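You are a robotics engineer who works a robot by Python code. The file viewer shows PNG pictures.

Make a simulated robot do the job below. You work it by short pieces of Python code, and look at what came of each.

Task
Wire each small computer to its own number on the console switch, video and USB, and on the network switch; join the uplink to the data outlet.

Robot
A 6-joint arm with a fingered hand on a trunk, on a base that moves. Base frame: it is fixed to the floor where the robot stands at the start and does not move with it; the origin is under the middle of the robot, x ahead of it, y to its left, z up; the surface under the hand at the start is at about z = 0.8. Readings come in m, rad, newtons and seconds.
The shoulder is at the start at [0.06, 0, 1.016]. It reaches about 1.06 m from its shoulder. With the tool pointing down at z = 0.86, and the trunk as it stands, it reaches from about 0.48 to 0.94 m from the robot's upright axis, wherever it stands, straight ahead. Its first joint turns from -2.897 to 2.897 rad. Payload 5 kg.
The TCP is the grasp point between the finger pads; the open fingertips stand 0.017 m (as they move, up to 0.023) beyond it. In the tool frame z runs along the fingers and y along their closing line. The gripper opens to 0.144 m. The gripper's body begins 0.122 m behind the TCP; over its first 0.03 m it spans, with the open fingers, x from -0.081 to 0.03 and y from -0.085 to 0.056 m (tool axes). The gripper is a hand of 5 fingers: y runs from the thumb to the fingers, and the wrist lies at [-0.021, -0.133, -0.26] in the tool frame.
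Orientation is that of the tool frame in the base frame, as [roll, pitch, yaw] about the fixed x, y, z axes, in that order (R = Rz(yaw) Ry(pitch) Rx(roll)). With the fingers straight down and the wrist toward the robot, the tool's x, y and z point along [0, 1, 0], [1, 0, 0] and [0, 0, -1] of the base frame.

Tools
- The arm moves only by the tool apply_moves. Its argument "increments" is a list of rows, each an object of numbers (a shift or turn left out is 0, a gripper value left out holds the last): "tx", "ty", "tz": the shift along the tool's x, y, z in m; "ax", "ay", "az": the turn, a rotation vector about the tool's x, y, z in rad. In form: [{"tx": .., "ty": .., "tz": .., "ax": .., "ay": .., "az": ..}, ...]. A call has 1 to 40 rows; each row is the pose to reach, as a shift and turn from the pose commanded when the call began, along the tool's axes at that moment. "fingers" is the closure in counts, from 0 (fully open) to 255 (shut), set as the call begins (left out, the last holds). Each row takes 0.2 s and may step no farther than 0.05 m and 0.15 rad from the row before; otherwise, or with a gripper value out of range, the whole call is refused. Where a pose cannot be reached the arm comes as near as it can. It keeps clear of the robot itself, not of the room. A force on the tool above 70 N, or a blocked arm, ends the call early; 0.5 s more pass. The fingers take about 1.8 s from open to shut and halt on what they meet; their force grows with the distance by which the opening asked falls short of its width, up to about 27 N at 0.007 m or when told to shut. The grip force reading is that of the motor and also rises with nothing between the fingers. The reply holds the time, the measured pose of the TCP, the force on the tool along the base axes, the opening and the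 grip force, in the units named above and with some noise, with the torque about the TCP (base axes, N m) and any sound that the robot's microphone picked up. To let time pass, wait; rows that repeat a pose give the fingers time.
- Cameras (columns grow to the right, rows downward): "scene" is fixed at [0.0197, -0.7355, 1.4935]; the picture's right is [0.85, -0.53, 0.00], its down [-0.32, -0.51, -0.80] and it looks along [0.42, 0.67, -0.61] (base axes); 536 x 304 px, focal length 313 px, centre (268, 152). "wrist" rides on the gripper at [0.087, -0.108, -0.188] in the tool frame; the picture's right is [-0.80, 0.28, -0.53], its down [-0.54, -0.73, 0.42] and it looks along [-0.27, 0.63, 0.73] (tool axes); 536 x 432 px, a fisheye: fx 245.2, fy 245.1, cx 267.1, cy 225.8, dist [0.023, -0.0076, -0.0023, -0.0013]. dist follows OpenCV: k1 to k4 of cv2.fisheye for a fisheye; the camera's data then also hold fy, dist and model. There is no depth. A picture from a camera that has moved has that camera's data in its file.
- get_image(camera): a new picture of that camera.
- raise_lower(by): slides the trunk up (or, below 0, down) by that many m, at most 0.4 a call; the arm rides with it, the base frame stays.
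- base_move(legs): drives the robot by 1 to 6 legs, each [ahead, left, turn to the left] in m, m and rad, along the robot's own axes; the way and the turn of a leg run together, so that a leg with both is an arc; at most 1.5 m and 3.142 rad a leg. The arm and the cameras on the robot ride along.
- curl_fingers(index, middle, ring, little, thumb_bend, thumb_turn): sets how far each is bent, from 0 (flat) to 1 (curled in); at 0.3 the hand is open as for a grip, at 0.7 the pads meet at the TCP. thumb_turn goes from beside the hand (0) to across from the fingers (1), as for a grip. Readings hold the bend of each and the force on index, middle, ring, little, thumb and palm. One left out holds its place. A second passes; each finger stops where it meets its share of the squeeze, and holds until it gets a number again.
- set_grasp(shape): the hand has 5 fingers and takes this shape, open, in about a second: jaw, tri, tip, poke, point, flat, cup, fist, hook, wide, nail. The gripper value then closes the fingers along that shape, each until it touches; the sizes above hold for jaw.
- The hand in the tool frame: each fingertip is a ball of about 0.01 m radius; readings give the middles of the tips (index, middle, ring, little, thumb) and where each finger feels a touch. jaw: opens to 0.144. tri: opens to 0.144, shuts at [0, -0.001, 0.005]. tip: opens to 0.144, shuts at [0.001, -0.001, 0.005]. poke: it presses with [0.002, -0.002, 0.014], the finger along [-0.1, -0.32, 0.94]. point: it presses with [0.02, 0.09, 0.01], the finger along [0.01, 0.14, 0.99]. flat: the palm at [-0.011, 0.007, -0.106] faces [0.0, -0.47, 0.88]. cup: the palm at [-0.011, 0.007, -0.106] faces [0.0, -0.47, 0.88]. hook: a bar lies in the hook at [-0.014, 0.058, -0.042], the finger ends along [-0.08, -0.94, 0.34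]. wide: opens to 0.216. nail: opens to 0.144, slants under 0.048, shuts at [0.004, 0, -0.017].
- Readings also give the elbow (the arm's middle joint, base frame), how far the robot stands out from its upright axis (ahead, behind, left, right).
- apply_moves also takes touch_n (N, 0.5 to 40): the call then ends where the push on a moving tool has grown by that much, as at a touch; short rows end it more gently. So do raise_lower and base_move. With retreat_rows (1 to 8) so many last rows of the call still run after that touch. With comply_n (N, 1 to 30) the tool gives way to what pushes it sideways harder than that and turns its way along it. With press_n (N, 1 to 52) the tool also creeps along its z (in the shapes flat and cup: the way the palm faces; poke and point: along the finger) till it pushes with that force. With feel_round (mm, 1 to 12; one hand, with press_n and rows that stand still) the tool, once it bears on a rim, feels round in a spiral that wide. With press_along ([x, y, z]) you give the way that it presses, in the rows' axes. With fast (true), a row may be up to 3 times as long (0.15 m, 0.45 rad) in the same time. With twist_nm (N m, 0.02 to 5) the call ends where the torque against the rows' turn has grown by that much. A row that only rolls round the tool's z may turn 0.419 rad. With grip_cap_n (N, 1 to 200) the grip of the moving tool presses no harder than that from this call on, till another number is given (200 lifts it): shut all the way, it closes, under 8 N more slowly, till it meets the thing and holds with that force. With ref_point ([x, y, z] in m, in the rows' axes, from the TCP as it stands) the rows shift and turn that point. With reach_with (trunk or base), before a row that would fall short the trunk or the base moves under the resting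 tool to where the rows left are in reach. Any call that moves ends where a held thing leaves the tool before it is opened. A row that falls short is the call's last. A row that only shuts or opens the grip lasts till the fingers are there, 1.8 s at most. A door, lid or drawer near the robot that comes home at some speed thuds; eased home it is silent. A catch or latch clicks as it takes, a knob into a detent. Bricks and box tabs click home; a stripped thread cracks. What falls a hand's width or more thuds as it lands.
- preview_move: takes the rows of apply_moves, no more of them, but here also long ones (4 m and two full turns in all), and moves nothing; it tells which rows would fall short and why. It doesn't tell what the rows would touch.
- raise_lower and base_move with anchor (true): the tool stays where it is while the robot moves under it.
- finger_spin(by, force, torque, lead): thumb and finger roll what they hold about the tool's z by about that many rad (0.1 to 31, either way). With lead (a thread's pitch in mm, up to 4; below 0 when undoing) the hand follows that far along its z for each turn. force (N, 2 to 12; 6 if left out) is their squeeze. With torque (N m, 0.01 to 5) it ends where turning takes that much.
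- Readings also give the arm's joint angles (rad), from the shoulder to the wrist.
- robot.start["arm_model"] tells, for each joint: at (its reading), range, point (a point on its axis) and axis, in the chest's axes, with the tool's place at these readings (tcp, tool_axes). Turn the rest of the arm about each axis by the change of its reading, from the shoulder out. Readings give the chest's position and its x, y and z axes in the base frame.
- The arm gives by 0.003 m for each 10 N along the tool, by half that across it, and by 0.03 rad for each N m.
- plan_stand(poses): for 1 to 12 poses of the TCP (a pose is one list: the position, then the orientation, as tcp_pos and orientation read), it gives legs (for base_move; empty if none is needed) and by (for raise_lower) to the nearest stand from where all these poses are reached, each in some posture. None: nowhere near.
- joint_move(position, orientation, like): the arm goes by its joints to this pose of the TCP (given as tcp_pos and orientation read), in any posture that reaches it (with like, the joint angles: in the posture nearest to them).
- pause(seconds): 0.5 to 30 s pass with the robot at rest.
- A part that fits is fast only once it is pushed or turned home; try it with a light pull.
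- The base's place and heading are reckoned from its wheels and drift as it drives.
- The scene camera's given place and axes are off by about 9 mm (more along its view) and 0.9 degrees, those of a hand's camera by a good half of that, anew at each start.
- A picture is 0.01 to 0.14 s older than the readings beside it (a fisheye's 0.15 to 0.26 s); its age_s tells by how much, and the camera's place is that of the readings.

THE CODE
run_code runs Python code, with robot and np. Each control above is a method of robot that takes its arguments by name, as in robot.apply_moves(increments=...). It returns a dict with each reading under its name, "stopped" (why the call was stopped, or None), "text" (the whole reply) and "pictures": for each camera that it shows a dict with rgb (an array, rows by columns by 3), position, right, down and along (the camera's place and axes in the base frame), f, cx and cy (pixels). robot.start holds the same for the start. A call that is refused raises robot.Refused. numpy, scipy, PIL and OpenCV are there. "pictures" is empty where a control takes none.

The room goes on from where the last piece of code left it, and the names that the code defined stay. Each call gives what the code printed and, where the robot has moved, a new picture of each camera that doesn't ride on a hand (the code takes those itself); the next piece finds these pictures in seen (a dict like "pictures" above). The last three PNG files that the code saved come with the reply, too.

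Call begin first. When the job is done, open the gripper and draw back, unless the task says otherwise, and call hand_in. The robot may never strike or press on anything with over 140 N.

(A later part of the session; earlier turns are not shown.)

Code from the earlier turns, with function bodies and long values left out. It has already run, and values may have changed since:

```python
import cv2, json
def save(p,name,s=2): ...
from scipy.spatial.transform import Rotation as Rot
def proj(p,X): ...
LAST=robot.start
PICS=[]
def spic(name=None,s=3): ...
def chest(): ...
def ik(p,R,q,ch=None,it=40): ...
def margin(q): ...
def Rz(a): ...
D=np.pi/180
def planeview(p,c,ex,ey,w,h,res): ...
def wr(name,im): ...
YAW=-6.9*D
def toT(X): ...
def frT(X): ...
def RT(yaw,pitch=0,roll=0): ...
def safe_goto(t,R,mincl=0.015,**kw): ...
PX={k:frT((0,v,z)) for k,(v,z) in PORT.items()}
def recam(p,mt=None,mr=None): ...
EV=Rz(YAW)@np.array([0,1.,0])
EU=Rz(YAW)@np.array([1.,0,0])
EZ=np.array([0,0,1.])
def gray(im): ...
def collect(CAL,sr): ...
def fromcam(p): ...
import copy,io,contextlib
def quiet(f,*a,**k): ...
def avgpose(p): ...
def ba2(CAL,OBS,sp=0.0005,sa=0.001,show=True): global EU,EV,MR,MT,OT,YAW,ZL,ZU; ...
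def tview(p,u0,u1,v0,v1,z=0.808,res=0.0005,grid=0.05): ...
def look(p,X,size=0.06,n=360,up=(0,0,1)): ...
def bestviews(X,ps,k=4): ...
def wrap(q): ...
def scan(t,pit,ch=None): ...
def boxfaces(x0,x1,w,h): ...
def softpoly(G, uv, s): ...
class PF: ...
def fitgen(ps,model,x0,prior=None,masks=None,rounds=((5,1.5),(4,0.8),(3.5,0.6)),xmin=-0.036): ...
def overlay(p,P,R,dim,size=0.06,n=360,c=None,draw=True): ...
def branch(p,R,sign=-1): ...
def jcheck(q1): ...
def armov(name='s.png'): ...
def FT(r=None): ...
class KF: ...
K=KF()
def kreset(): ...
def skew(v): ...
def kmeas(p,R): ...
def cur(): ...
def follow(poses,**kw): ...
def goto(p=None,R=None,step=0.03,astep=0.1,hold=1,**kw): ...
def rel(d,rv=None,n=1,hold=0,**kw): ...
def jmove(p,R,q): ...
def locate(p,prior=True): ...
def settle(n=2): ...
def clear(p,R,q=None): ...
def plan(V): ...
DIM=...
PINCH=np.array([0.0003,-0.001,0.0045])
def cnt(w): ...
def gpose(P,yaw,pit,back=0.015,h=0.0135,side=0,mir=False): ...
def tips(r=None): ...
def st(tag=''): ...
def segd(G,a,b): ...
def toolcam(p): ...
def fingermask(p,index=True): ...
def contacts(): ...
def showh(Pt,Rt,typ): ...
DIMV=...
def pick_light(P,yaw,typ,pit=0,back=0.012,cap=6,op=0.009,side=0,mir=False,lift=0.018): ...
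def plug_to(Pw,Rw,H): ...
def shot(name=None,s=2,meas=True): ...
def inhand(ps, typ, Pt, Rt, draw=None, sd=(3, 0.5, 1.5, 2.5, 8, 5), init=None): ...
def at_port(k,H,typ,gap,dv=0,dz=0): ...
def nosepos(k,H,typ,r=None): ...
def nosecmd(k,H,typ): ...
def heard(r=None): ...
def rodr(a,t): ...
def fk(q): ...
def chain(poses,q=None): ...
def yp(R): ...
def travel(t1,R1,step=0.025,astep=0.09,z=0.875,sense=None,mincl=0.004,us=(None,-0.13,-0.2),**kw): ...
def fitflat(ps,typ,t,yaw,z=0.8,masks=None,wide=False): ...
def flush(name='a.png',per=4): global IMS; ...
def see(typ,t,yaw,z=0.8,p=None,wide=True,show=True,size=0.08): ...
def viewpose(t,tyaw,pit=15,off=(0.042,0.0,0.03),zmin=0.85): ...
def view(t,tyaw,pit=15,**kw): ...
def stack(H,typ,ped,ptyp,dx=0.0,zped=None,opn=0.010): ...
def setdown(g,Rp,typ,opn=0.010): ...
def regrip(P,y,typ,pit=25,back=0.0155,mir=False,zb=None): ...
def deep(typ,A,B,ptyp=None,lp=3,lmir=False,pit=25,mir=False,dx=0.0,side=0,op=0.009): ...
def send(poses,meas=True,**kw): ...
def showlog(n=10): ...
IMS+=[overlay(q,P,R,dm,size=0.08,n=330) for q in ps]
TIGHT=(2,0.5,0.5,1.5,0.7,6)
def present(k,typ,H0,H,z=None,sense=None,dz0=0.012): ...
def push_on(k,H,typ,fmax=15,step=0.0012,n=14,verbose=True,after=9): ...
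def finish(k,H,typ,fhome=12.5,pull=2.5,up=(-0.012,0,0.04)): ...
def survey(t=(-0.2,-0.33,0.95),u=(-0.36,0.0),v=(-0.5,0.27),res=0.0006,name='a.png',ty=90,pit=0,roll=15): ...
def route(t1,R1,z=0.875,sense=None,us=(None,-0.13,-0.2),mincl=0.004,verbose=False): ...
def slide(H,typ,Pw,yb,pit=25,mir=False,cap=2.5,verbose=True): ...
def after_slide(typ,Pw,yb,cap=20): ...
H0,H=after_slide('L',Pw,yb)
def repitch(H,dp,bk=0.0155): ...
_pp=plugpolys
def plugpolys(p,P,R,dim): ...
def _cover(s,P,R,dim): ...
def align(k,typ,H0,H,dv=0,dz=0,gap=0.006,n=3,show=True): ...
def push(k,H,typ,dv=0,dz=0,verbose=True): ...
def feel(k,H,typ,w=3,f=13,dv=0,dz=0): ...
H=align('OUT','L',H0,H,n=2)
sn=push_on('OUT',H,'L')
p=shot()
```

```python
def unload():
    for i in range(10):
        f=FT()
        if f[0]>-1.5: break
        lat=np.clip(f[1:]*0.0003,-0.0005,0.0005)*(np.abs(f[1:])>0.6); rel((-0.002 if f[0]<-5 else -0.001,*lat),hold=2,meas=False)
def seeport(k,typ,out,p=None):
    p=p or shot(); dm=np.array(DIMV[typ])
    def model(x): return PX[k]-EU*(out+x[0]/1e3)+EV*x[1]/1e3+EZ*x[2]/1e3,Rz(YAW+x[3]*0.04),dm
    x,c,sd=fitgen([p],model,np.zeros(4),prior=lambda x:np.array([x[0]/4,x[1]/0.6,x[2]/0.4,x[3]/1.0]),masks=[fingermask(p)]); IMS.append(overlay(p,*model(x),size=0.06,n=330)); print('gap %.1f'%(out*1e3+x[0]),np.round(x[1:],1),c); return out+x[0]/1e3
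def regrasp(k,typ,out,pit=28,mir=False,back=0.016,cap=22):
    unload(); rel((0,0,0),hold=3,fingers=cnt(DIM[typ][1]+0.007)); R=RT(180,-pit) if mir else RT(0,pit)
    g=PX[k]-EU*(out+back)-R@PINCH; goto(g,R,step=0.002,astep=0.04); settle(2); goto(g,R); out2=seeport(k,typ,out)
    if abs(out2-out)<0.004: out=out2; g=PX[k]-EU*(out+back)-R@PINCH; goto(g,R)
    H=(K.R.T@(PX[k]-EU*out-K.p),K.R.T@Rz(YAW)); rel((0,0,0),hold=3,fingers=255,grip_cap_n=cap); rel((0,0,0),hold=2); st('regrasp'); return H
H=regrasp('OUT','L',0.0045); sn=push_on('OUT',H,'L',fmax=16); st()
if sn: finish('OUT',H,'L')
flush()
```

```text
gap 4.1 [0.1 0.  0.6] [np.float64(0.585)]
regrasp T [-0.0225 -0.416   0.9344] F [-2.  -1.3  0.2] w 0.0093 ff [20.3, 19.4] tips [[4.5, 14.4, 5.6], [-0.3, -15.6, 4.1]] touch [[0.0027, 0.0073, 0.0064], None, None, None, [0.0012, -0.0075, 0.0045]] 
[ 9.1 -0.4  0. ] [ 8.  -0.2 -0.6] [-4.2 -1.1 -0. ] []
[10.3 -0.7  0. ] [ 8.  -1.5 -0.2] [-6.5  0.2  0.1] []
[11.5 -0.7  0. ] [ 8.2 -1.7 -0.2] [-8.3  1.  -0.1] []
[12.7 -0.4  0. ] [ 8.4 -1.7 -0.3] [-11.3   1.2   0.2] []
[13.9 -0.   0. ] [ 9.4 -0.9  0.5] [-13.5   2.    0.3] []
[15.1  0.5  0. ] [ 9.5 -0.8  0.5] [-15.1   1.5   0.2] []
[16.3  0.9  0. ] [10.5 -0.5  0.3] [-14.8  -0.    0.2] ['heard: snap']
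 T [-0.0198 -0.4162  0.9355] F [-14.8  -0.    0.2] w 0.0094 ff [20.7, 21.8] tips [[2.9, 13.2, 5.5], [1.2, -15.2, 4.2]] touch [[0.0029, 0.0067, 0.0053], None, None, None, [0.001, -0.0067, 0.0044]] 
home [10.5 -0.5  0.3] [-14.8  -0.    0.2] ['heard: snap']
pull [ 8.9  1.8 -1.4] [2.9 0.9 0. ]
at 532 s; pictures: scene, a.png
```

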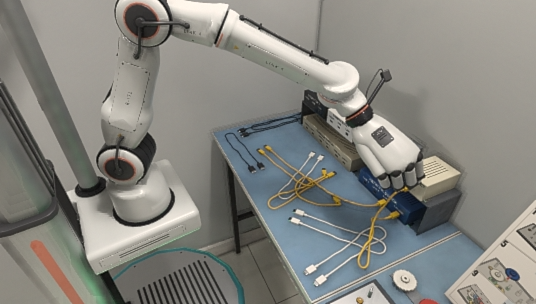

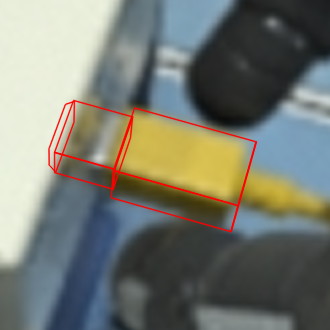

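```python
safe_goto((-0.075,-0.45,0.96),RT(0,15)); settle(2); p=shot(); seeport('OUT','L',0.001,p); IMS.append(overlay(p,PX['OUT'],Rz(YAW),DIMV['L'],size=0.06,n=330,draw=False))
seeport('UP','L',0.001,p); seeport('N3','L',0.001,p); flush(); save(PICS[-1],'b.png')
```

```text
gap 4.0 [ 0.1 -0.   0.7] [np.float64(0.495)]
gap 1.9 [-0.2  0.   0.5] [np.float64(0.295)]
gap 0.1 [ 0.   0.  -0.4] [np.float64(0.239)]
at 535 s; pictures: scene, a.png, b.png
```

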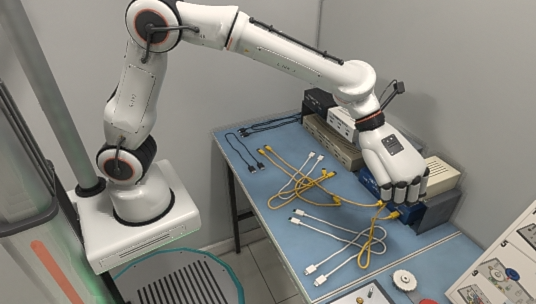

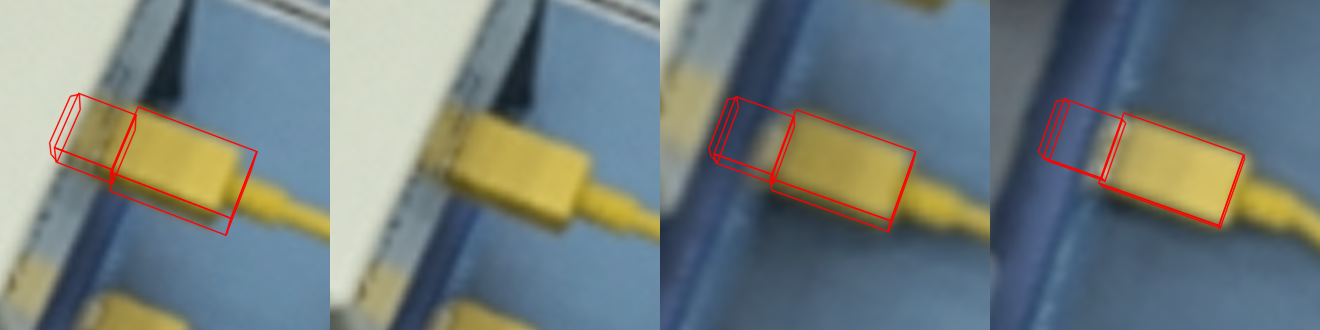

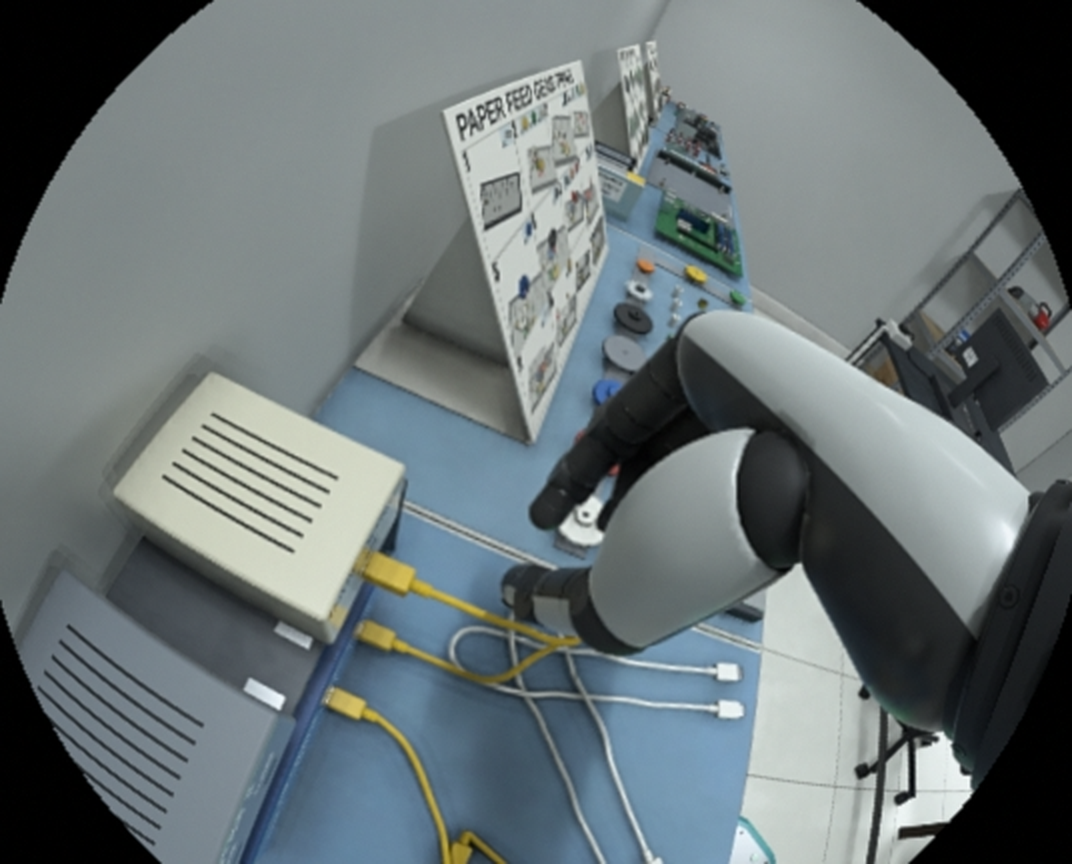

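```python
def probe(t,R,z0):
    tp=np.array([0,-0.0195,0.0155]); g=frT((t[0],t[1],z0+0.002))-R@tp; goto(g+[0,0,0.012],R,step=0.01); goto(g,R,step=0.005); settle(1); goto(g,R); rec=[]
    for i in range(16):
        rel((0,0,-0.0006),hold=2,meas=False); rec.append(((K.p+R@tp)[2],FT()[2],(np.array(LAST['tcp_pos'])+R@tp)[2]))
        if FT()[2]>5: break
    rec=np.array(rec); m=rec[:,1]>0.8; a_=np.polyfit(rec[m,1],rec[m,0],1); rel((0,0,0.016),n=2); print('onset %.4f k %.1f meas %.4f'%(a_[1],-1e-3/a_[0],rec[m,2].mean()),m.sum()); return a_[1]
p=view((-0.255,-0.27),130); B=see('U',(-0.2513,-0.2661),129,p=p); B2=see('U',(-0.278,-0.2883),129,p=p)
R=RT(B[1],0); c=toT(B[0]-Rz(YAW+B[1]*D)@[0.012,0,0]); goto(K.p+[0,0,0.0],R)
z1=probe(c[:2],R,0.809); z0=probe(c[:2]+[0.03,0.03],R,0.801); print('U thick',z1-z0); flush()
```

```text
see U [-0.2522 -0.2665  0.804 ] yaw 130.9 [0.1]
see U [-0.2788 -0.2887  0.804 ] yaw 129.0 [0.13]
onset 0.8099 k 2.0 meas 0.8089 5
onset 0.8021 k 2.2 meas 0.8014 4
U thick 0.0077758470442051975
at 565 s; pictures: scene, a.png
```

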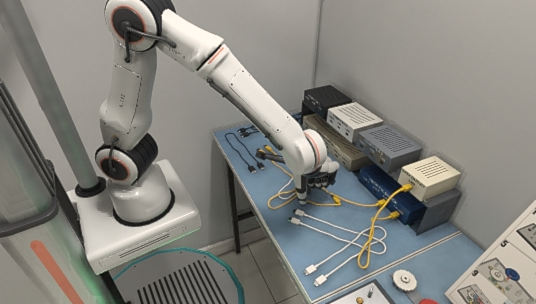

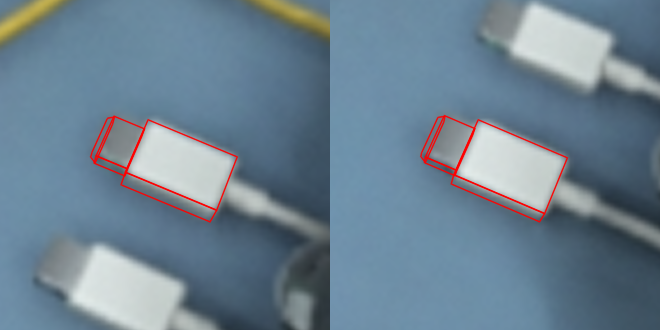

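```python
p=view((-0.115,-0.27),90); wr('b.png',tview(PICS[-1],-0.25,0.0,-0.36,-0.02,res=0.0004,z=0.806)); A=see('L',(-0.115,-0.266),90,p=p); flush()
```

```text
see L [-0.1171 -0.2667  0.8056] yaw 85.3 [0.52]
at 570 s; pictures: scene, b.png, a.png
```

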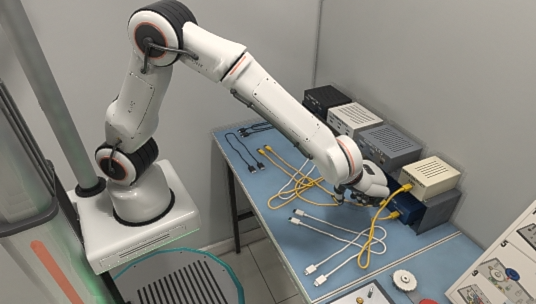

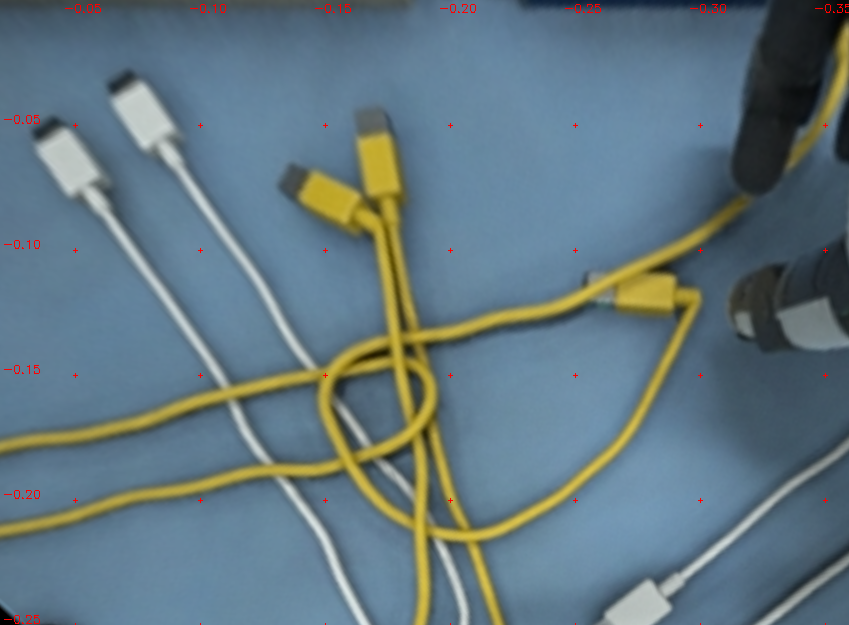

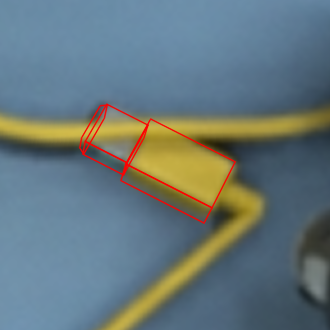

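```python
def totable(t,R,fingers=None,lift=0.0008,z0=0.826):
    kw={} if fingers is None else dict(fingers=fingers)
    goto(frT((t[0],t[1],max(K.p[2],0.845))),R,**kw); goto(frT((t[0],t[1],z0)),R,step=0.008,touch_n=4)
    with contextlib.redirect_stdout(io.StringIO()): goto(frT((t[0],t[1],0.812)),R,step=0.001,touch_n=2.5)
    z=LAST['tcp_pos'][2]; rel((0,0,lift)); return z
R=RT(90,0); print(totable((-0.128,-0.226),R,cnt(0.03))); rel((0.05,0,0),n=10,touch_n=8); st(); rel((-0.008,0,0.0),n=2); rel((0,0,0.035),n=3)
p=view((-0.115,-0.27),90); wr('b.png',tview(PICS[-1],-0.25,0.0,-0.36,-0.02,res=0.0005,z=0.806)); A=see('L',(-0.117,-0.266),87,p=p); flush()
```

```text
0.8186
 T [-0.0784 -0.224   0.8182] F [-0.2  1.1  1. ] w 0.0327 ff [0.0, 0.6] tips [[0.4, 26.3, 5.0], [0.1, -26.7, 4.1]] touch [None, None, None, None, [0.0053, -0.0317, 0.0178]] 
see L [-0.1171 -0.2657  0.8056] yaw 86.7 [0.4]
at 584 s; pictures: scene, b.png, a.png
```

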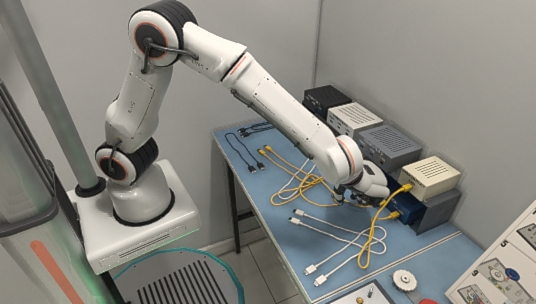

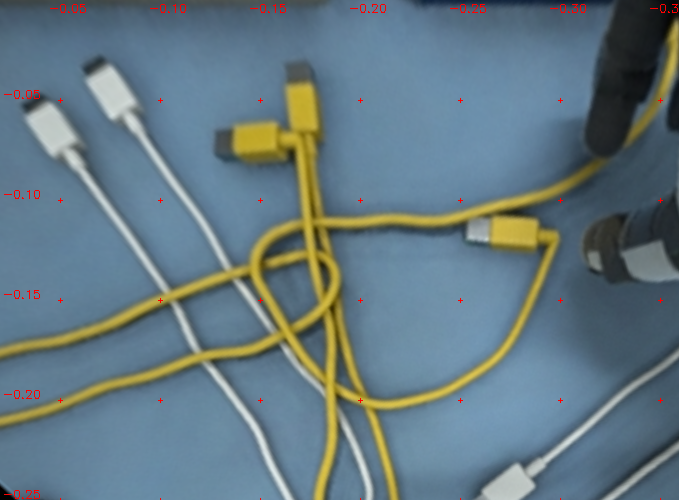

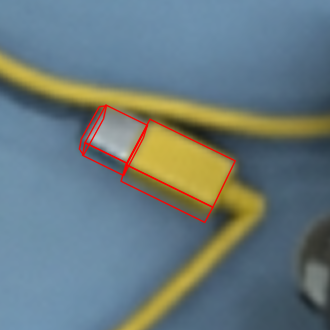

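```python
def hmin(pit): return 0.0126+0.006*abs(np.sin((pit-11)*D))
def pick_light(P,yaw,typ,pit=10,back=0.0155,cap=5,op=0.009,side=0,mir=False,lift=0.018):
    g,Rp=gpose(P,yaw,pit,back=back,h=hmin(-pit if mir else pit),side=side,mir=mir); fg=cnt(DIM[typ][1]+op)
    if np.linalg.norm(Rot.from_matrix(Rp@K.R.T).as_rotvec())>0.6 or np.linalg.norm(g-K.p)>0.1: travel(toT(g+[0,0,0.028]),Rp,z=0.86,fingers=fg,grip_cap_n=cap)
    elif safe_goto(toT(g+[0,0,0.028]),Rp,mincl=0.004,fingers=fg,grip_cap_n=cap) is None: raise RuntimeError('unsafe')
    settle(1); goto(g+[0,0,0.003],Rp,step=0.007,touch_n=4)
    with contextlib.redirect_stdout(io.StringIO()): goto(g+[0,0,-0.004],Rp,step=0.0007,touch_n=3)
    dz=LAST['tcp_pos'][2]-g[2]
    if dz>0.0032: st('landed high %.4f'%dz); rel((0,0,0.02),n=2); raise RuntimeError('landed high')
    rel((0,0,-0.0007),hold=2,fingers=255,grip_cap_n=cap); rel((0,0,0),hold=2); zt=(LAST['tcp_pos'][2]+K.p[2])/2
    ct=contacts()
    if ct is None: st(); raise RuntimeError('no contact')
    Rpl=Rz(YAW+yaw*D); Pt=K.R.T@(P-np.r_[K.p[:2],zt]); Rt=K.R.T@Rpl; Pt=Pt+Rt[:,1]*(Rt[:,1]@(np.array([0,-0.0008,0.006])-Pt))
    if lift: rel((0,0,lift),n=4,hold=1)
    print('picked dz %.1f'%(dz*1e3),'w',LAST['width'],'ff',LAST['finger forces'][0],LAST['finger forces'][4],None if contacts() is None else np.round(np.array(contacts())*1e3,1).tolist())
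    if contacts() is None: raise RuntimeError('lost at lift')
    return (Pt,Rt)
def park(H,typ,t,yaw,z=0.845,opn=0.008,sense=None):
    Pw=frT((t[0],t[1],0.8+DIM[typ][2]/2)); g,Rp=plug_to(Pw,Rz(YAW+yaw*D),H); travel(toT(g+[0,0,0.008]),Rp,z=z,step=0.012,astep=0.07,sense=sense)
    ok=contacts() is not None
    with contextlib.redirect_stdout(io.StringIO()): goto(g,Rp,step=0.002,touch_n=3)
    rel((0,0,0),hold=3,fingers=cnt(DIM[typ][1]+opn)); rel((0,0,0.03),n=3); print('parked',ok)
H=pick_light(*A,'L',op=0.024); shot(); IMS.append(overlay(toolcam(PICS[-1]),*H,DIMV['L'],size=0.08,n=330)); park(H,'L',(-0.16,-0.325),125)
p=view((-0.09,-0.2),70); wr('b.png',tview(PICS[-1],-0.28,0.0,-0.4,-0.0,res=0.0005,z=0.806)); flush()
```

```text
landed high 0.0032 T [-0.1182 -0.2828  0.8203] F [ 0.8 -0.9  2.8] w 0.0377 ff [0.1, 0.0] tips [[-0.2, 30.6, 6.4], [-0.3, -31.0, 5.4]] touch None stopped in row 4: the force on the tool changed by as much as was asked; the commanded pose now lies on the row's line, as far along as the tool got
Traceback (most recent call last):
  File "code69", line 24, in <module>
    H=pick_light(*A,'L',op=0.024); shot(); IMS.append(overlay(toolcam(PICS[-1]),*H,DIMV['L'],size=0.08,n=330)); park(H,'L',(-0.16,-0.325),125)
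  File "code69", line 10, in pick_light
    if dz>0.0032: st('landed high %.4f'%dz); rel((0,0,0.02),n=2); raise RuntimeError('landed high')
                                                                  ^^^^^^^^^^^^^^^^^^^^^^^^^^^^^^^^^
RuntimeError: landed high
at 589 s; pictures: scene
```

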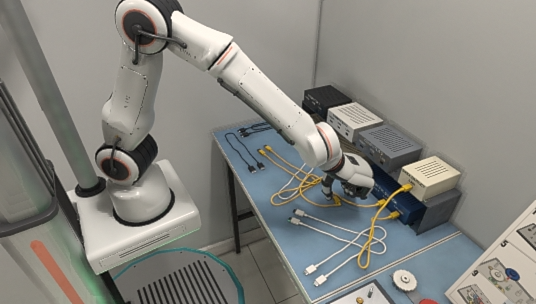

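```python
def lower(fz=1.6,n=14,step=0.0008):
    for i in range(n):
        rel((0,0,-step),hold=2,meas=False)
        if FT()[2]>fz: return True
    return False
def pick_light(P,yaw,typ,pit=10,back=0.0155,cap=5,op=0.009,side=0,mir=False,lift=0.018,dzmax=0.0035):
    g,Rp=gpose(P,yaw,pit,back=back,h=hmin(-pit if mir else pit),side=side,mir=mir); fg=cnt(DIM[typ][1]+op)
    if np.linalg.norm(Rot.from_matrix(Rp@K.R.T).as_rotvec())>0.6 or np.linalg.norm(g-K.p)>0.1: travel(toT(g+[0,0,0.028]),Rp,z=0.86,fingers=fg,grip_cap_n=cap)
    elif safe_goto(toT(g+[0,0,0.028]),Rp,mincl=0.004,fingers=fg,grip_cap_n=cap) is None: raise RuntimeError('unsafe')
    settle(1); goto(g+[0,0,0.004],Rp,step=0.006,touch_n=6); lower()
    dz=(LAST['tcp_pos'][2]+K.p[2]+FT()[2]/2200)/2-g[2]
    if dz>dzmax: st('landed high %.4f'%dz); shot('b.png'); rel((0,0,0.02),n=2); raise RuntimeError('landed high')
    rel((0,0,-0.0003),hold=2,fingers=255,grip_cap_n=cap,meas=False); rel((0,0,0),hold=2)
    zt=(LAST['tcp_pos'][2]+K.p[2]+FT()[2]/2200)/2; f=FT()[2]
    ct=contacts()
    if ct is None: st(); raise RuntimeError('no contact')
    Rpl=Rz(YAW+yaw*D); Pt=K.R.T@(P-np.r_[K.p[:2],zt]); Rt=K.R.T@Rpl; Pt=Pt+Rt[:,1]*(Rt[:,1]@(np.array([0,-0.0008,0.006])-Pt))
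    if lift: rel((0,0,lift),n=4,hold=1)
    print('picked dz %.1f zt %.4f f %.1f'%(dz*1e3,zt,f),'w',LAST['width'],'ff',LAST['finger forces'][0],LAST['finger forces'][4],None if contacts() is None else np.round(np.array(contacts())*1e3,1).tolist())
    if contacts() is None: raise RuntimeError('lost at lift')
    return (Pt,Rt)
try:
    H=pick_light(*A,'L',op=0.024,dzmax=0.005); shot(); IMS.append(overlay(toolcam(PICS[-1]),*H,DIMV['L'],size=0.08,n=330)); park(H,'L',(-0.16,-0.325),125)
    p=view((-0.09,-0.2),70); wr('b.png',tview(PICS[-1],-0.28,0.0,-0.4,-0.0,res=0.0005,z=0.806))
finally: flush()
```

```text
picked dz 2.7 zt 0.8192 f 4.3 w 0.0 ff 0.0 0.0 None
Traceback (most recent call last):
  File "code70", line 24, in <module>
    H=pick_light(*A,'L',op=0.024,dzmax=0.005); shot(); IMS.append(overlay(toolcam(PICS[-1]),*H,DIMV['L'],size=0.08,n=330)); park(H,'L',(-0.16,-0.325),125)
  File "code70", line 21, in pick_light
    if contacts() is None: raise RuntimeError('lost at lift')
                           ^^^^^^^^^^^^^^^^^^^^^^^^^^^^^^^^^^
RuntimeError: lost at lift
at 600 s; pictures: scene
```

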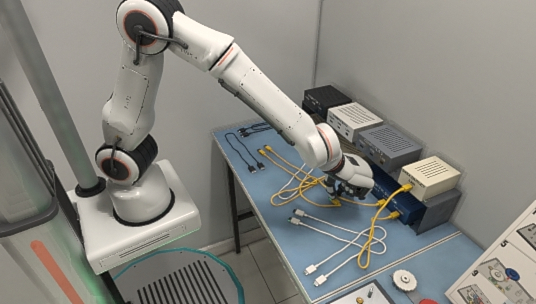

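```python
showlog(9); p=view((-0.115,-0.27),90); A=see('L',(-0.117,-0.266),87,p=p); IMS.append(tview(PICS[-1],-0.17,-0.06,-0.33,-0.22,res=0.11/330.1,z=0.803)); flush()
```

```text
591.2 [-117.3 -282.1  844.6] [-0.6 -1.  -0.7] [-0.1 -0.2 -0.2] [-0.5  0.4  0.5] 0.0 0.0 1.0151 {} []
592.6 [-117.1 -282.3  821.1] [-0.   0.3 -0.7] [-0.   0.1 -0.3] [-0.7  0.2  0.3] 0.0 0.1 1.0152 {'touch_n': 6} []
593.3 [-117.1 -282.2  820. ] [-0.2  0.4 -0.1] [0. 0. 0.] [-0.6  0.3  0. ] 0.0 0.0 1.0152 {} []
594.0 [-117.1 -282.2  819.2] [0.6 0.5 1. ] [0. 0. 0.] [-0.1  0.5 -0.4] 0.0 0.1 1.0152 {} []
594.8 [-117.1 -282.2  818.4] [0.4 0.5 1.7] [0. 0. 0.] [0.1 0.3 1.4] 0.0 0.0 1.0152 {} []
595.7 [-117.1 -282.2  817.6] [0.1 0.4 2.3] [0. 0. 0.] [-0.  -0.3  4.6] 0.1 0.0 1.0152 {} []
597.2 [-117.1 -282.2  817.3] [-0.7  0.   2.5] [0. 0. 0.] [-1.4 -0.5  4.5] 0.1 0.0 1.0152 {'fingers': 255, 'grip_cap_n': 5} []
598.4 [-117.1 -282.2  817.3] [-1.   0.6  1.8] [0. 0. 0.] [-2.2 -0.7  4.3] 4.5 5.5 1.0152 {} []
599.8 [-117.1 -282.2  835.3] [1.  0.4 1.4] [0.3 0.1 0.6] [ 0.2 -0.1 -0.4] 0.0 0.0 1.0151 {} []
see L [-0.1231 -0.2697  0.8056] yaw 99.5 [0.6]
at 603 s; pictures: scene, a.png
```

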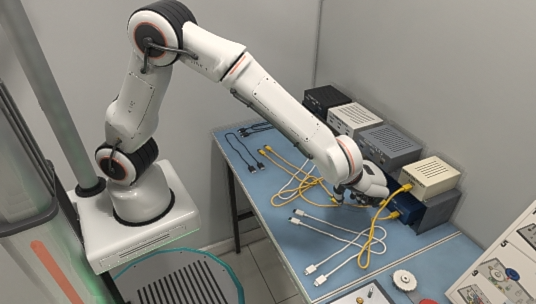

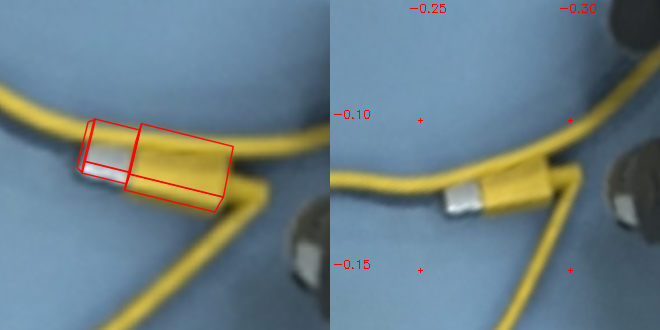

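```python
def totable(t,R,fingers=None,lift=0.001):
    kw={} if fingers is None else dict(fingers=fingers,grip_cap_n=5)
    travel((t[0],t[1],0.845),R,z=0.86,**kw); goto(frT((t[0],t[1],0.822)),R,step=0.008,touch_n=6); lower()
    z=LAST['tcp_pos'][2]; rel((0,0,lift)); return z
print(totable((-0.152,-0.226),RT(0,14),250)); rel((0.04,0,0),n=8,touch_n=8); rel((0.04,-0.03,0),n=10,touch_n=8); st(); rel((-0.008,0.005,0.0),n=2); rel((0,0,0.035),n=3)
p=view((-0.115,-0.27),90); wr('b.png',tview(PICS[-1],-0.25,0.0,-0.36,-0.02,res=0.0005,z=0.806)); A=see('L',(-0.122,-0.269),95,p=p); flush()
```

```text
NO ROUTE (-0.152, -0.226, 0.845) (np.float64(9.464424950548554e-16), np.float64(13.999999999999998))
Traceback (most recent call last):
  File "code72", line 6, in <module>
    print(totable((-0.152,-0.226),RT(0,14),250)); rel((0.04,0,0),n=8,touch_n=8); rel((0.04,-0.03,0),n=10,touch_n=8); st(); rel((-0.008,0.005,0.0),n=2); rel((0,0,0.035),n=3)
          ~~~~~~~^^^^^^^^^^^^^^^^^^^^^^^^^^^^^^
  File "code72", line 4, in totable
    travel((t[0],t[1],0.845),R,z=0.86,**kw); goto(frT((t[0],t[1],0.822)),R,step=0.008,touch_n=6); lower()
    ~~~~~~^^^^^^^^^^^^^^^^^^^^^^^^^^^^^^^^^
  File "code44", line 41, in travel
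    if ps is None: print('NO ROUTE',t1,yp(R1)); raise RuntimeError('no route')
                                                ^^^^^^^^^^^^^^^^^^^^^^^^^^^^^^
RuntimeError: no route
at 603 s; pictures: none, as the robot has not moved
```

```python
print(LAST['joint angles'],toT(K.p),yp(K.R)); r=route((-0.152,-0.226,0.845),RT(0,14),z=0.86,sense=-1,us=(None,),verbose=True)
```

```text
[0.808, 0.396, 0.0, 1.862, 0.731, 0.843, -1.503] [-0.1155 -0.3186  0.8504] (np.float64(89.97948146299883), np.float64(15.149270158200236))
-90 None None [ 0.15  0.16  0.    2.2  -1.23  0.93  2.11] 0.28 0.44 {'table': 0.031, 'dev': 0.05, 'wall': 0.269, 'back': 0.183}
-90 None 10 [ 0.15  0.16  0.    2.2  -1.23  0.93  2.11] 0.32 0.32 {'table': 0.031, 'dev': 0.05, 'wall': 0.269, 'back': 0.183}
-90 None -5 [ 0.15  0.16  0.    2.2  -1.23  0.93  2.11] 0.36 0.31 {'table': 0.031, 'dev': 0.05, 'wall': 0.269, 'back': 0.183}
-90 None -25 [ 0.15  0.16  0.    2.2  -1.23  0.93  2.11] 0.36 0.26 {'table': 0.031, 'dev': 0.032, 'wall': 0.269, 'back': 0.16}
-90 None 40 [ 0.15  0.13  0.    2.19  5.07  0.96 -4.22] -2.21 0.41 {'table': 0.046, 'dev': 0.05, 'wall': 0.269, 'back': 0.183}
-90 None None [ 0.15  0.16  0.    2.2  -1.23  0.93  2.11] 0.28 0.44 {'table': 0.031, 'dev': 0.05, 'wall': 0.269, 'back': 0.183}
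-90 None 10 [ 0.15  0.16  0.    2.2  -1.23  0.93  2.11] 0.32 0.32 {'table': 0.031, 'dev': 0.05, 'wall': 0.269, 'back': 0.183}
-90 None -5 [ 0.15  0.16  0.    2.2  -1.23  0.93  2.11] 0.36 0.31 {'table': 0.031, 'dev': 0.05, 'wall': 0.269, 'back': 0.183}
-90 None -25 [ 0.15  0.16  0.    2.2  -1.23  0.93  2.11] 0.36 0.26 {'table': 0.031, 'dev': 0.032, 'wall': 0.269, 'back': 0.16}
-90 None 40 [ 0.15  0.13  0.    2.19  5.07  0.96 -4.22] -2.21 0.41 {'table': 0.046, 'dev': 0.05, 'wall': 0.269, 'back': 0.183}
at 603 s; pictures: none, as the robot has not moved
```

```python
_route=route
def jroute(t1,R1,z,mincl,sense=None):
    p0,R0_=cur(); t0=toT(p0); t1=np.array(t1,float); q0=np.array(LAST['joint angles']); m0=margin(q0); c0=clear(p0,R0_); cp,cR=chest()
    for zz in (z,z+0.03,z+0.08):
        a_=np.r_[t0[:2],max(t0[2],zz)]; b_=np.r_[t1[:2],max(t1[2],zz)]; qa,e=ik(frT(a_),R0_,q0); qb=branch(frT(b_),R1,np.sign(q0[5]))
        if qb is None or margin(qb)<0.02: return None
        for uu in (0,-0.05):
            n=max(2,int(np.abs(qb-qa).max()/0.25)); ps=[(frT(a_),R0_)] if a_[2]>t0[2]+0.002 else []
            for k in range(1,n+1):
                s=k/n; R=R1 if k==n else cR@fk(qa+(qb-qa)*s)[1]; ps.append((frT(a_+(b_-a_)*s+[uu*np.sin(np.pi*s),0,0]),Rot.from_matrix(R).as_matrix()))
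            if t1[2]<b_[2]-0.001: ps.append((frT(t1),R1))
            q,M,J,E,C=chain(ps)
            if M>max(0.01,min(0.06,m0-0.04)) and J<0.25 and E<0.002 and all(C[k]>=min(mincl,c0[k]-0.001) for k in C): return ps
    return None
def route(t1,R1,z=0.875,sense=None,us=(None,-0.13,-0.2),mincl=0.004,verbose=False):
    p0,R0_=cur(); dy=abs((yp(R1)[0]-yp(R0_)[0]+180)%360-180)
    ps=jroute(t1,R1,z,mincl) if dy>30 else None
    return ps or _route(t1,R1,z,sense,us,mincl,verbose) or jroute(t1,R1,z,mincl)
print(totable((-0.152,-0.226),RT(0,14),250)); rel((0.04,0,0),n=8,touch_n=8); rel((0.04,-0.03,0),n=10,touch_n=8); st(); rel((-0.008,0.005,0.0),n=2); rel((0,0,0.035),n=3)
p=view((-0.115,-0.27),90); wr('b.png',tview(PICS[-1],-0.25,0.0,-0.36,-0.02,res=0.0005,z=0.806)); A=see('L',(-0.122,-0.269),95,p=p); flush()
```

```text
0.8182
 T [-0.0719 -0.2534  0.8186] F [-0.6  2.5  2.8] w 0.0 ff [1.1, 1.7] tips [[0.2, 12.6, 6.8], [-0.2, -12.9, 3.7]] touch [[-0.006, 0.0146, 0.0177], None, None, None, [-0.0087, -0.0154, 0.0158]] 
see L [-0.1194 -0.2766  0.8056] yaw 95.7 [0.4]
at 631 s; pictures: scene, b.png, a.png
```

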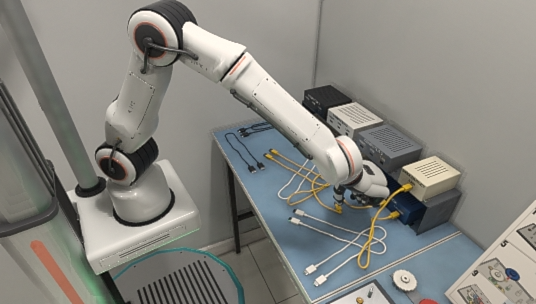

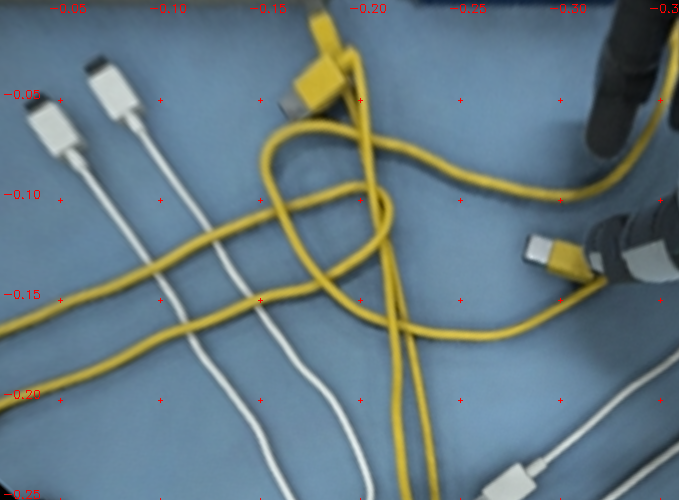

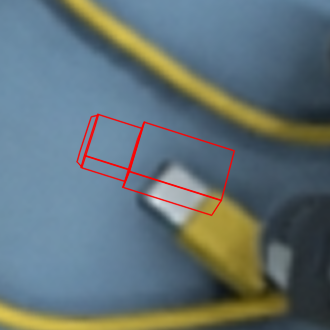

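```python
def find(typ,t,yaw,p=None,z=0.8,dy=(0,-25,25),show=True):
    p=p or shot(); mk=[fingermask(p)]; c=np.array(t)-0.01*np.array([np.cos(yaw*D),np.sin(yaw*D)]); best=None
    for d in dy:
        y=yaw+d; f=fitflat([p],typ,c+0.01*np.array([np.cos(y*D),np.sin(y*D)]),y,z,mk,True)
        if best is None or f[4][0]<best[4][0]: best=f
        if best[4][0]<0.2: break
    P,R,dm,y,c_=best; print('find',typ,toT(P),'yaw %.1f'%y,c_)
    if show: IMS.append(overlay(p,P,R,dm,size=0.08,n=330))
    return P,y
try:
    p=view((-0.128,-0.305),75); A=find('L',(-0.126,-0.295),72,p)
    H=pick_light(*A,'L'); park(H,'L',(-0.15,-0.335),125)
    travel((-0.08,-0.24,0.87),RT(60,5)); p=shot(); IMS.append(look(p,frT((-0.025,-0.18,0.805)),0.1,330)); wr('b.png',tview(PICS[-1],-0.3,0.02,-0.3,-0.0,res=0.0005,z=0.806))
finally: flush()
```

```text
find L [-0.1282 -0.2957  0.8056] yaw 73.5 [0.26]
picked dz 1.2 zt 0.8193 f 6.3 w 0.0 ff 0.1 0.0 None
Traceback (most recent call last):
  File "code75", line 13, in <module>
    H=pick_light(*A,'L'); park(H,'L',(-0.15,-0.335),125)
  File "code70", line 21, in pick_light
    if contacts() is None: raise RuntimeError('lost at lift')
                           ^^^^^^^^^^^^^^^^^^^^^^^^^^^^^^^^^^
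RuntimeError: lost at lift
at 644 s; pictures: scene, a.png
```

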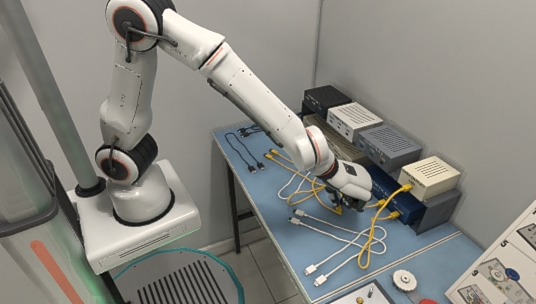

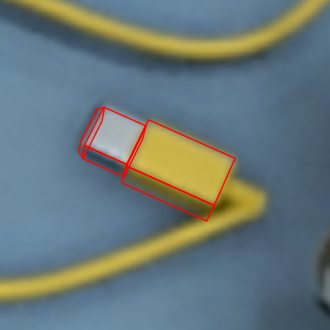

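```python
def spot(p,P,y,typ,back=0.0155,op=0.009,size=0.11):
    t=toT(P); n=330; im=planeview(recam(p),np.r_[P[:2],0.804]-Rz(YAW+y*D)@[0.012,0,0],Rz(YAW+y*D)@[0,-1,0],Rz(YAW+y*D)@[-1,0,0],size,size,size/n*0.9999).copy(); s=n/size
    for sg in (-1,1):
        x0,x1=sg*(DIM[typ][1]/2+0.010),sg*(DIM[typ][1]/2+op/2+0.016); y0,y1=back-0.012-0.008,back-0.012+0.008
        cv2.rectangle(im,(int(n/2+x0*s),int(n/2+y0*s)),(int(n/2+x1*s),int(n/2+y1*s)),(255,0,0),1)
    IMS.append(im)
try:
    p=view((-0.128,-0.305),75); A=find('L',(-0.128,-0.2957),73,p); spot(p,*A,'L')
    travel((-0.08,-0.24,0.87),RT(60,5)); p=shot(); IMS.append(look(p,frT((-0.025,-0.18,0.805)),0.1,330)); wr('b.png',tview(PICS[-1],-0.3,0.02,-0.3,-0.0,res=0.0005,z=0.806))
finally: flush()
```

```text
find L [-0.1283 -0.2994  0.8056] yaw 68.4 [0.28]
at 651 s; pictures: scene, b.png, a.png
```

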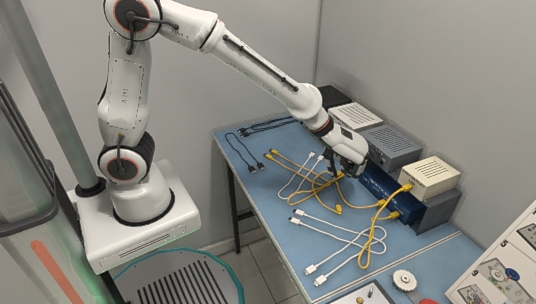

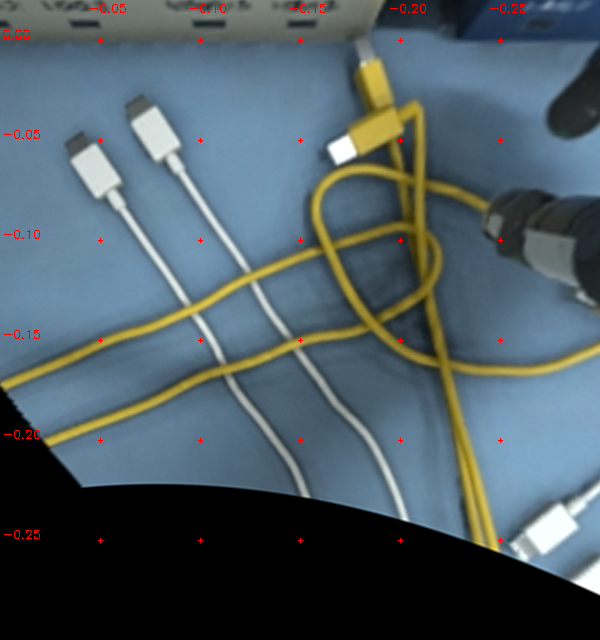

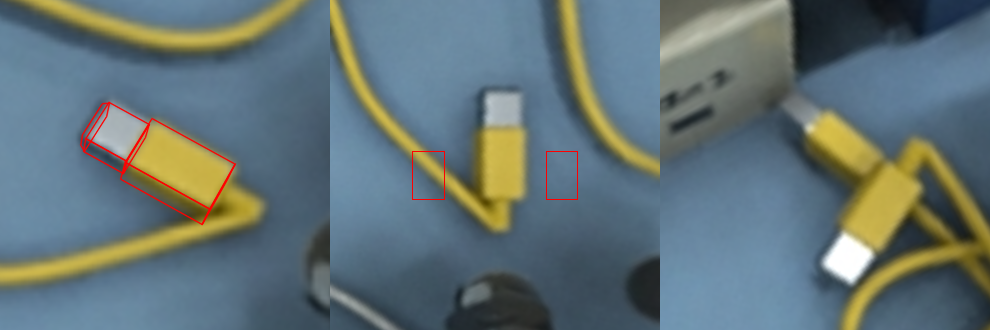

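```python
try:
    print(totable((-0.113,-0.338),RT(0,14),250,lift=0.002)); rel((-0.045,0,0),n=10,touch_n=8); st(); rel((0.004,0,0.0)); rel((0,0,0.035),n=3)
    travel((-0.2,-0.35,0.89),RT(80,0)); p=shot(); wr('b.png',tview(PICS[-1],-0.35,0.02,-0.4,-0.05,res=0.0005,z=0.805))
finally: flush()
```

```text
0.8175
 T [-0.1587 -0.3395  0.8187] F [0.4 0.7 0.6] w 0.0029 ff [0.0, 0.1] tips [[2.6, 11.6, 6.2], [0.4, -13.0, 4.5]] touch None
at 673 s; pictures: scene, b.png
```

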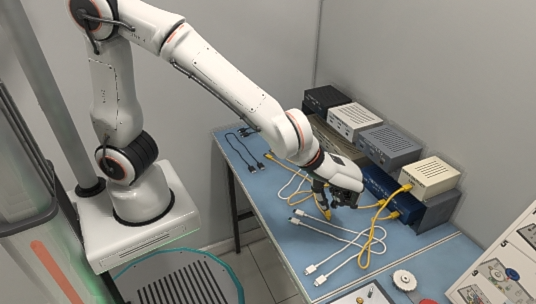

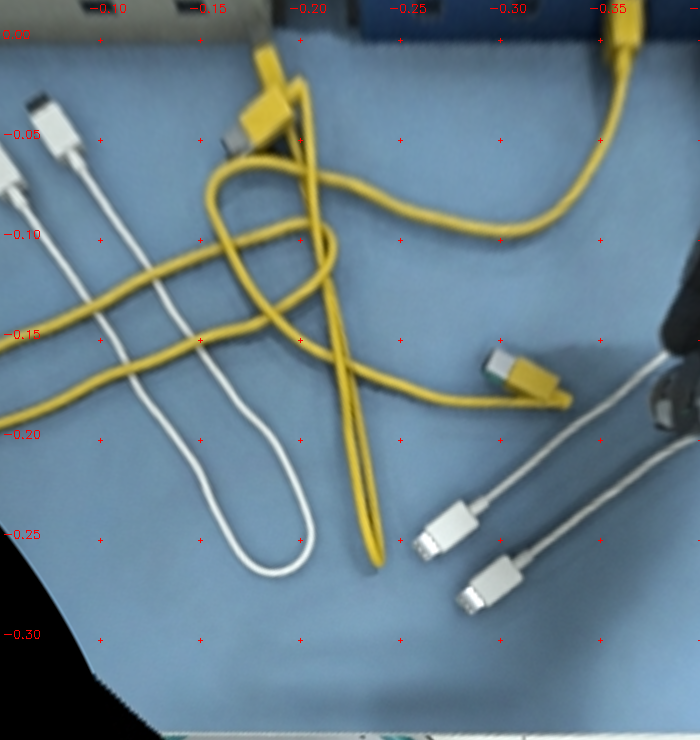

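```python
pa_=p; travel((-0.2,-0.27,0.88),RT(10,10)); pb_=shot()
wr('a.png',np.hstack([tview(q,-0.3,-0.0,-0.36,-0.12,res=0.0005,z=0.802) for q in PICS[-2:]])); print(toT(pa_['position']),toT(pb_['position']))
IMS.append(look(pb_,frT((-0.165,-0.315,0.805)),0.08,330)); flush('b.png')
```

```text
[-0.2955 -0.2416  1.0785] [-0.164  -0.1482  1.0804]
at 679 s; pictures: scene, a.png, b.png
```

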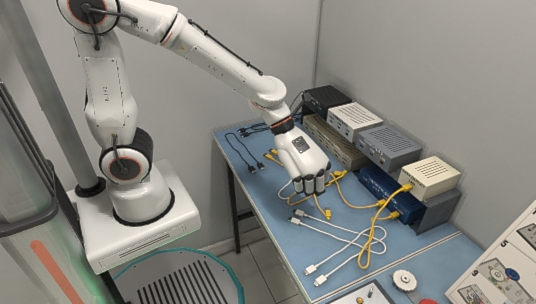

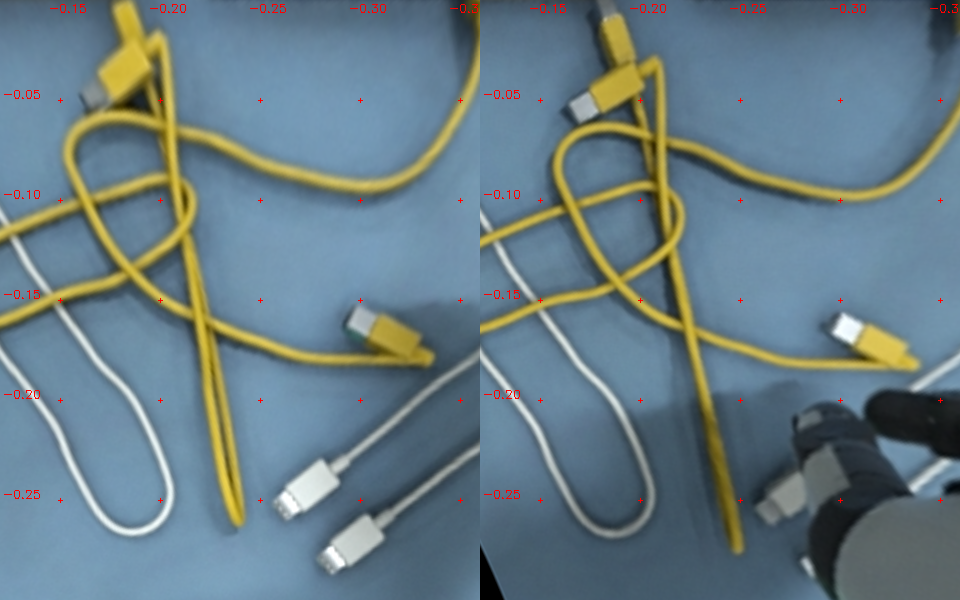

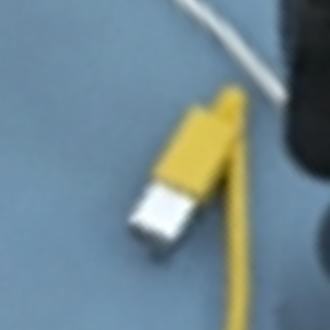

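```python
def pinch_cord(t,yaw,pit=14,op=0.02,cap=8):
    R=RT(yaw,pit); g=frT(t)-R@PINCH; travel(toT(g+[0,0,0.03]),R,z=0.86,fingers=cnt(op),grip_cap_n=cap); settle(1); goto(g,R,step=0.005,touch_n=5); p=shot(); IMS.append(look(p,frT(t),0.08,330))
    rel((0,0,0),hold=3,fingers=255,grip_cap_n=cap); rel((0,0,0),hold=2); st('cord')
try:
    pinch_cord((-0.138,-0.2155,0.8185),8); rel((-0.02,-0.01,0.06),n=8,hold=1); st(); p=shot(); IMS.append(look(p,frT((-0.09,-0.22,0.84)),0.25,330)); s=spic(); IMS.append(s['rgb'][120:240,260:380])
finally: flush()
```

```text
cord T [-0.1393 -0.2159  0.8227] F [-0.3  0.6  0.4] w 0.0 ff [0.0, 0.1] tips [[2.9, 4.6, 6.0], [-1.1, -11.4, 4.5]] touch None 
 T [-0.16   -0.2268  0.8823] F [ 0.  -0.2  0.1] w 0.0 ff [0.0, 0.1] tips [[2.3, 5.3, 6.2], [-0.8, -11.6, 7.1]] touch None
at 691 s; pictures: scene, a.png
```

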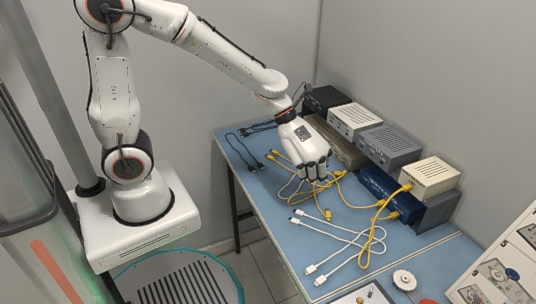

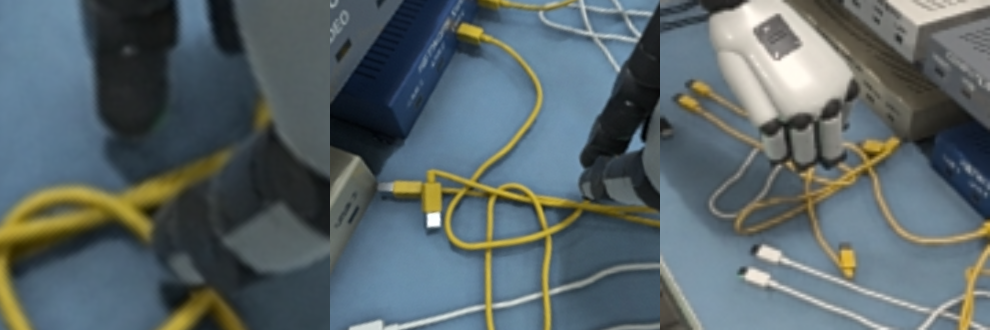

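```python
def two(u0,u1,v0,v1,poses,res=0.0005,z=0.802,name='b.png'):
    ps=[]
    for t,ty,pit in poses: travel(t,RT(ty,pit),z=0.87); ps.append(shot()); print('cam',toT(ps[-1]['position']))
    wr(name,np.hstack([tview(q,u0,u1,v0,v1,res=res,z=z) for q in ps])); return ps
ps=two(-0.3,0.0,-0.34,-0.12,[((-0.17,-0.3,0.88),10,10),((-0.17,-0.36,0.88),90,0)])
```

```text
cam [-0.133  -0.1789  1.0819]
cam [-0.2831 -0.2671  1.0679]
at 704 s; pictures: scene, b.png
```

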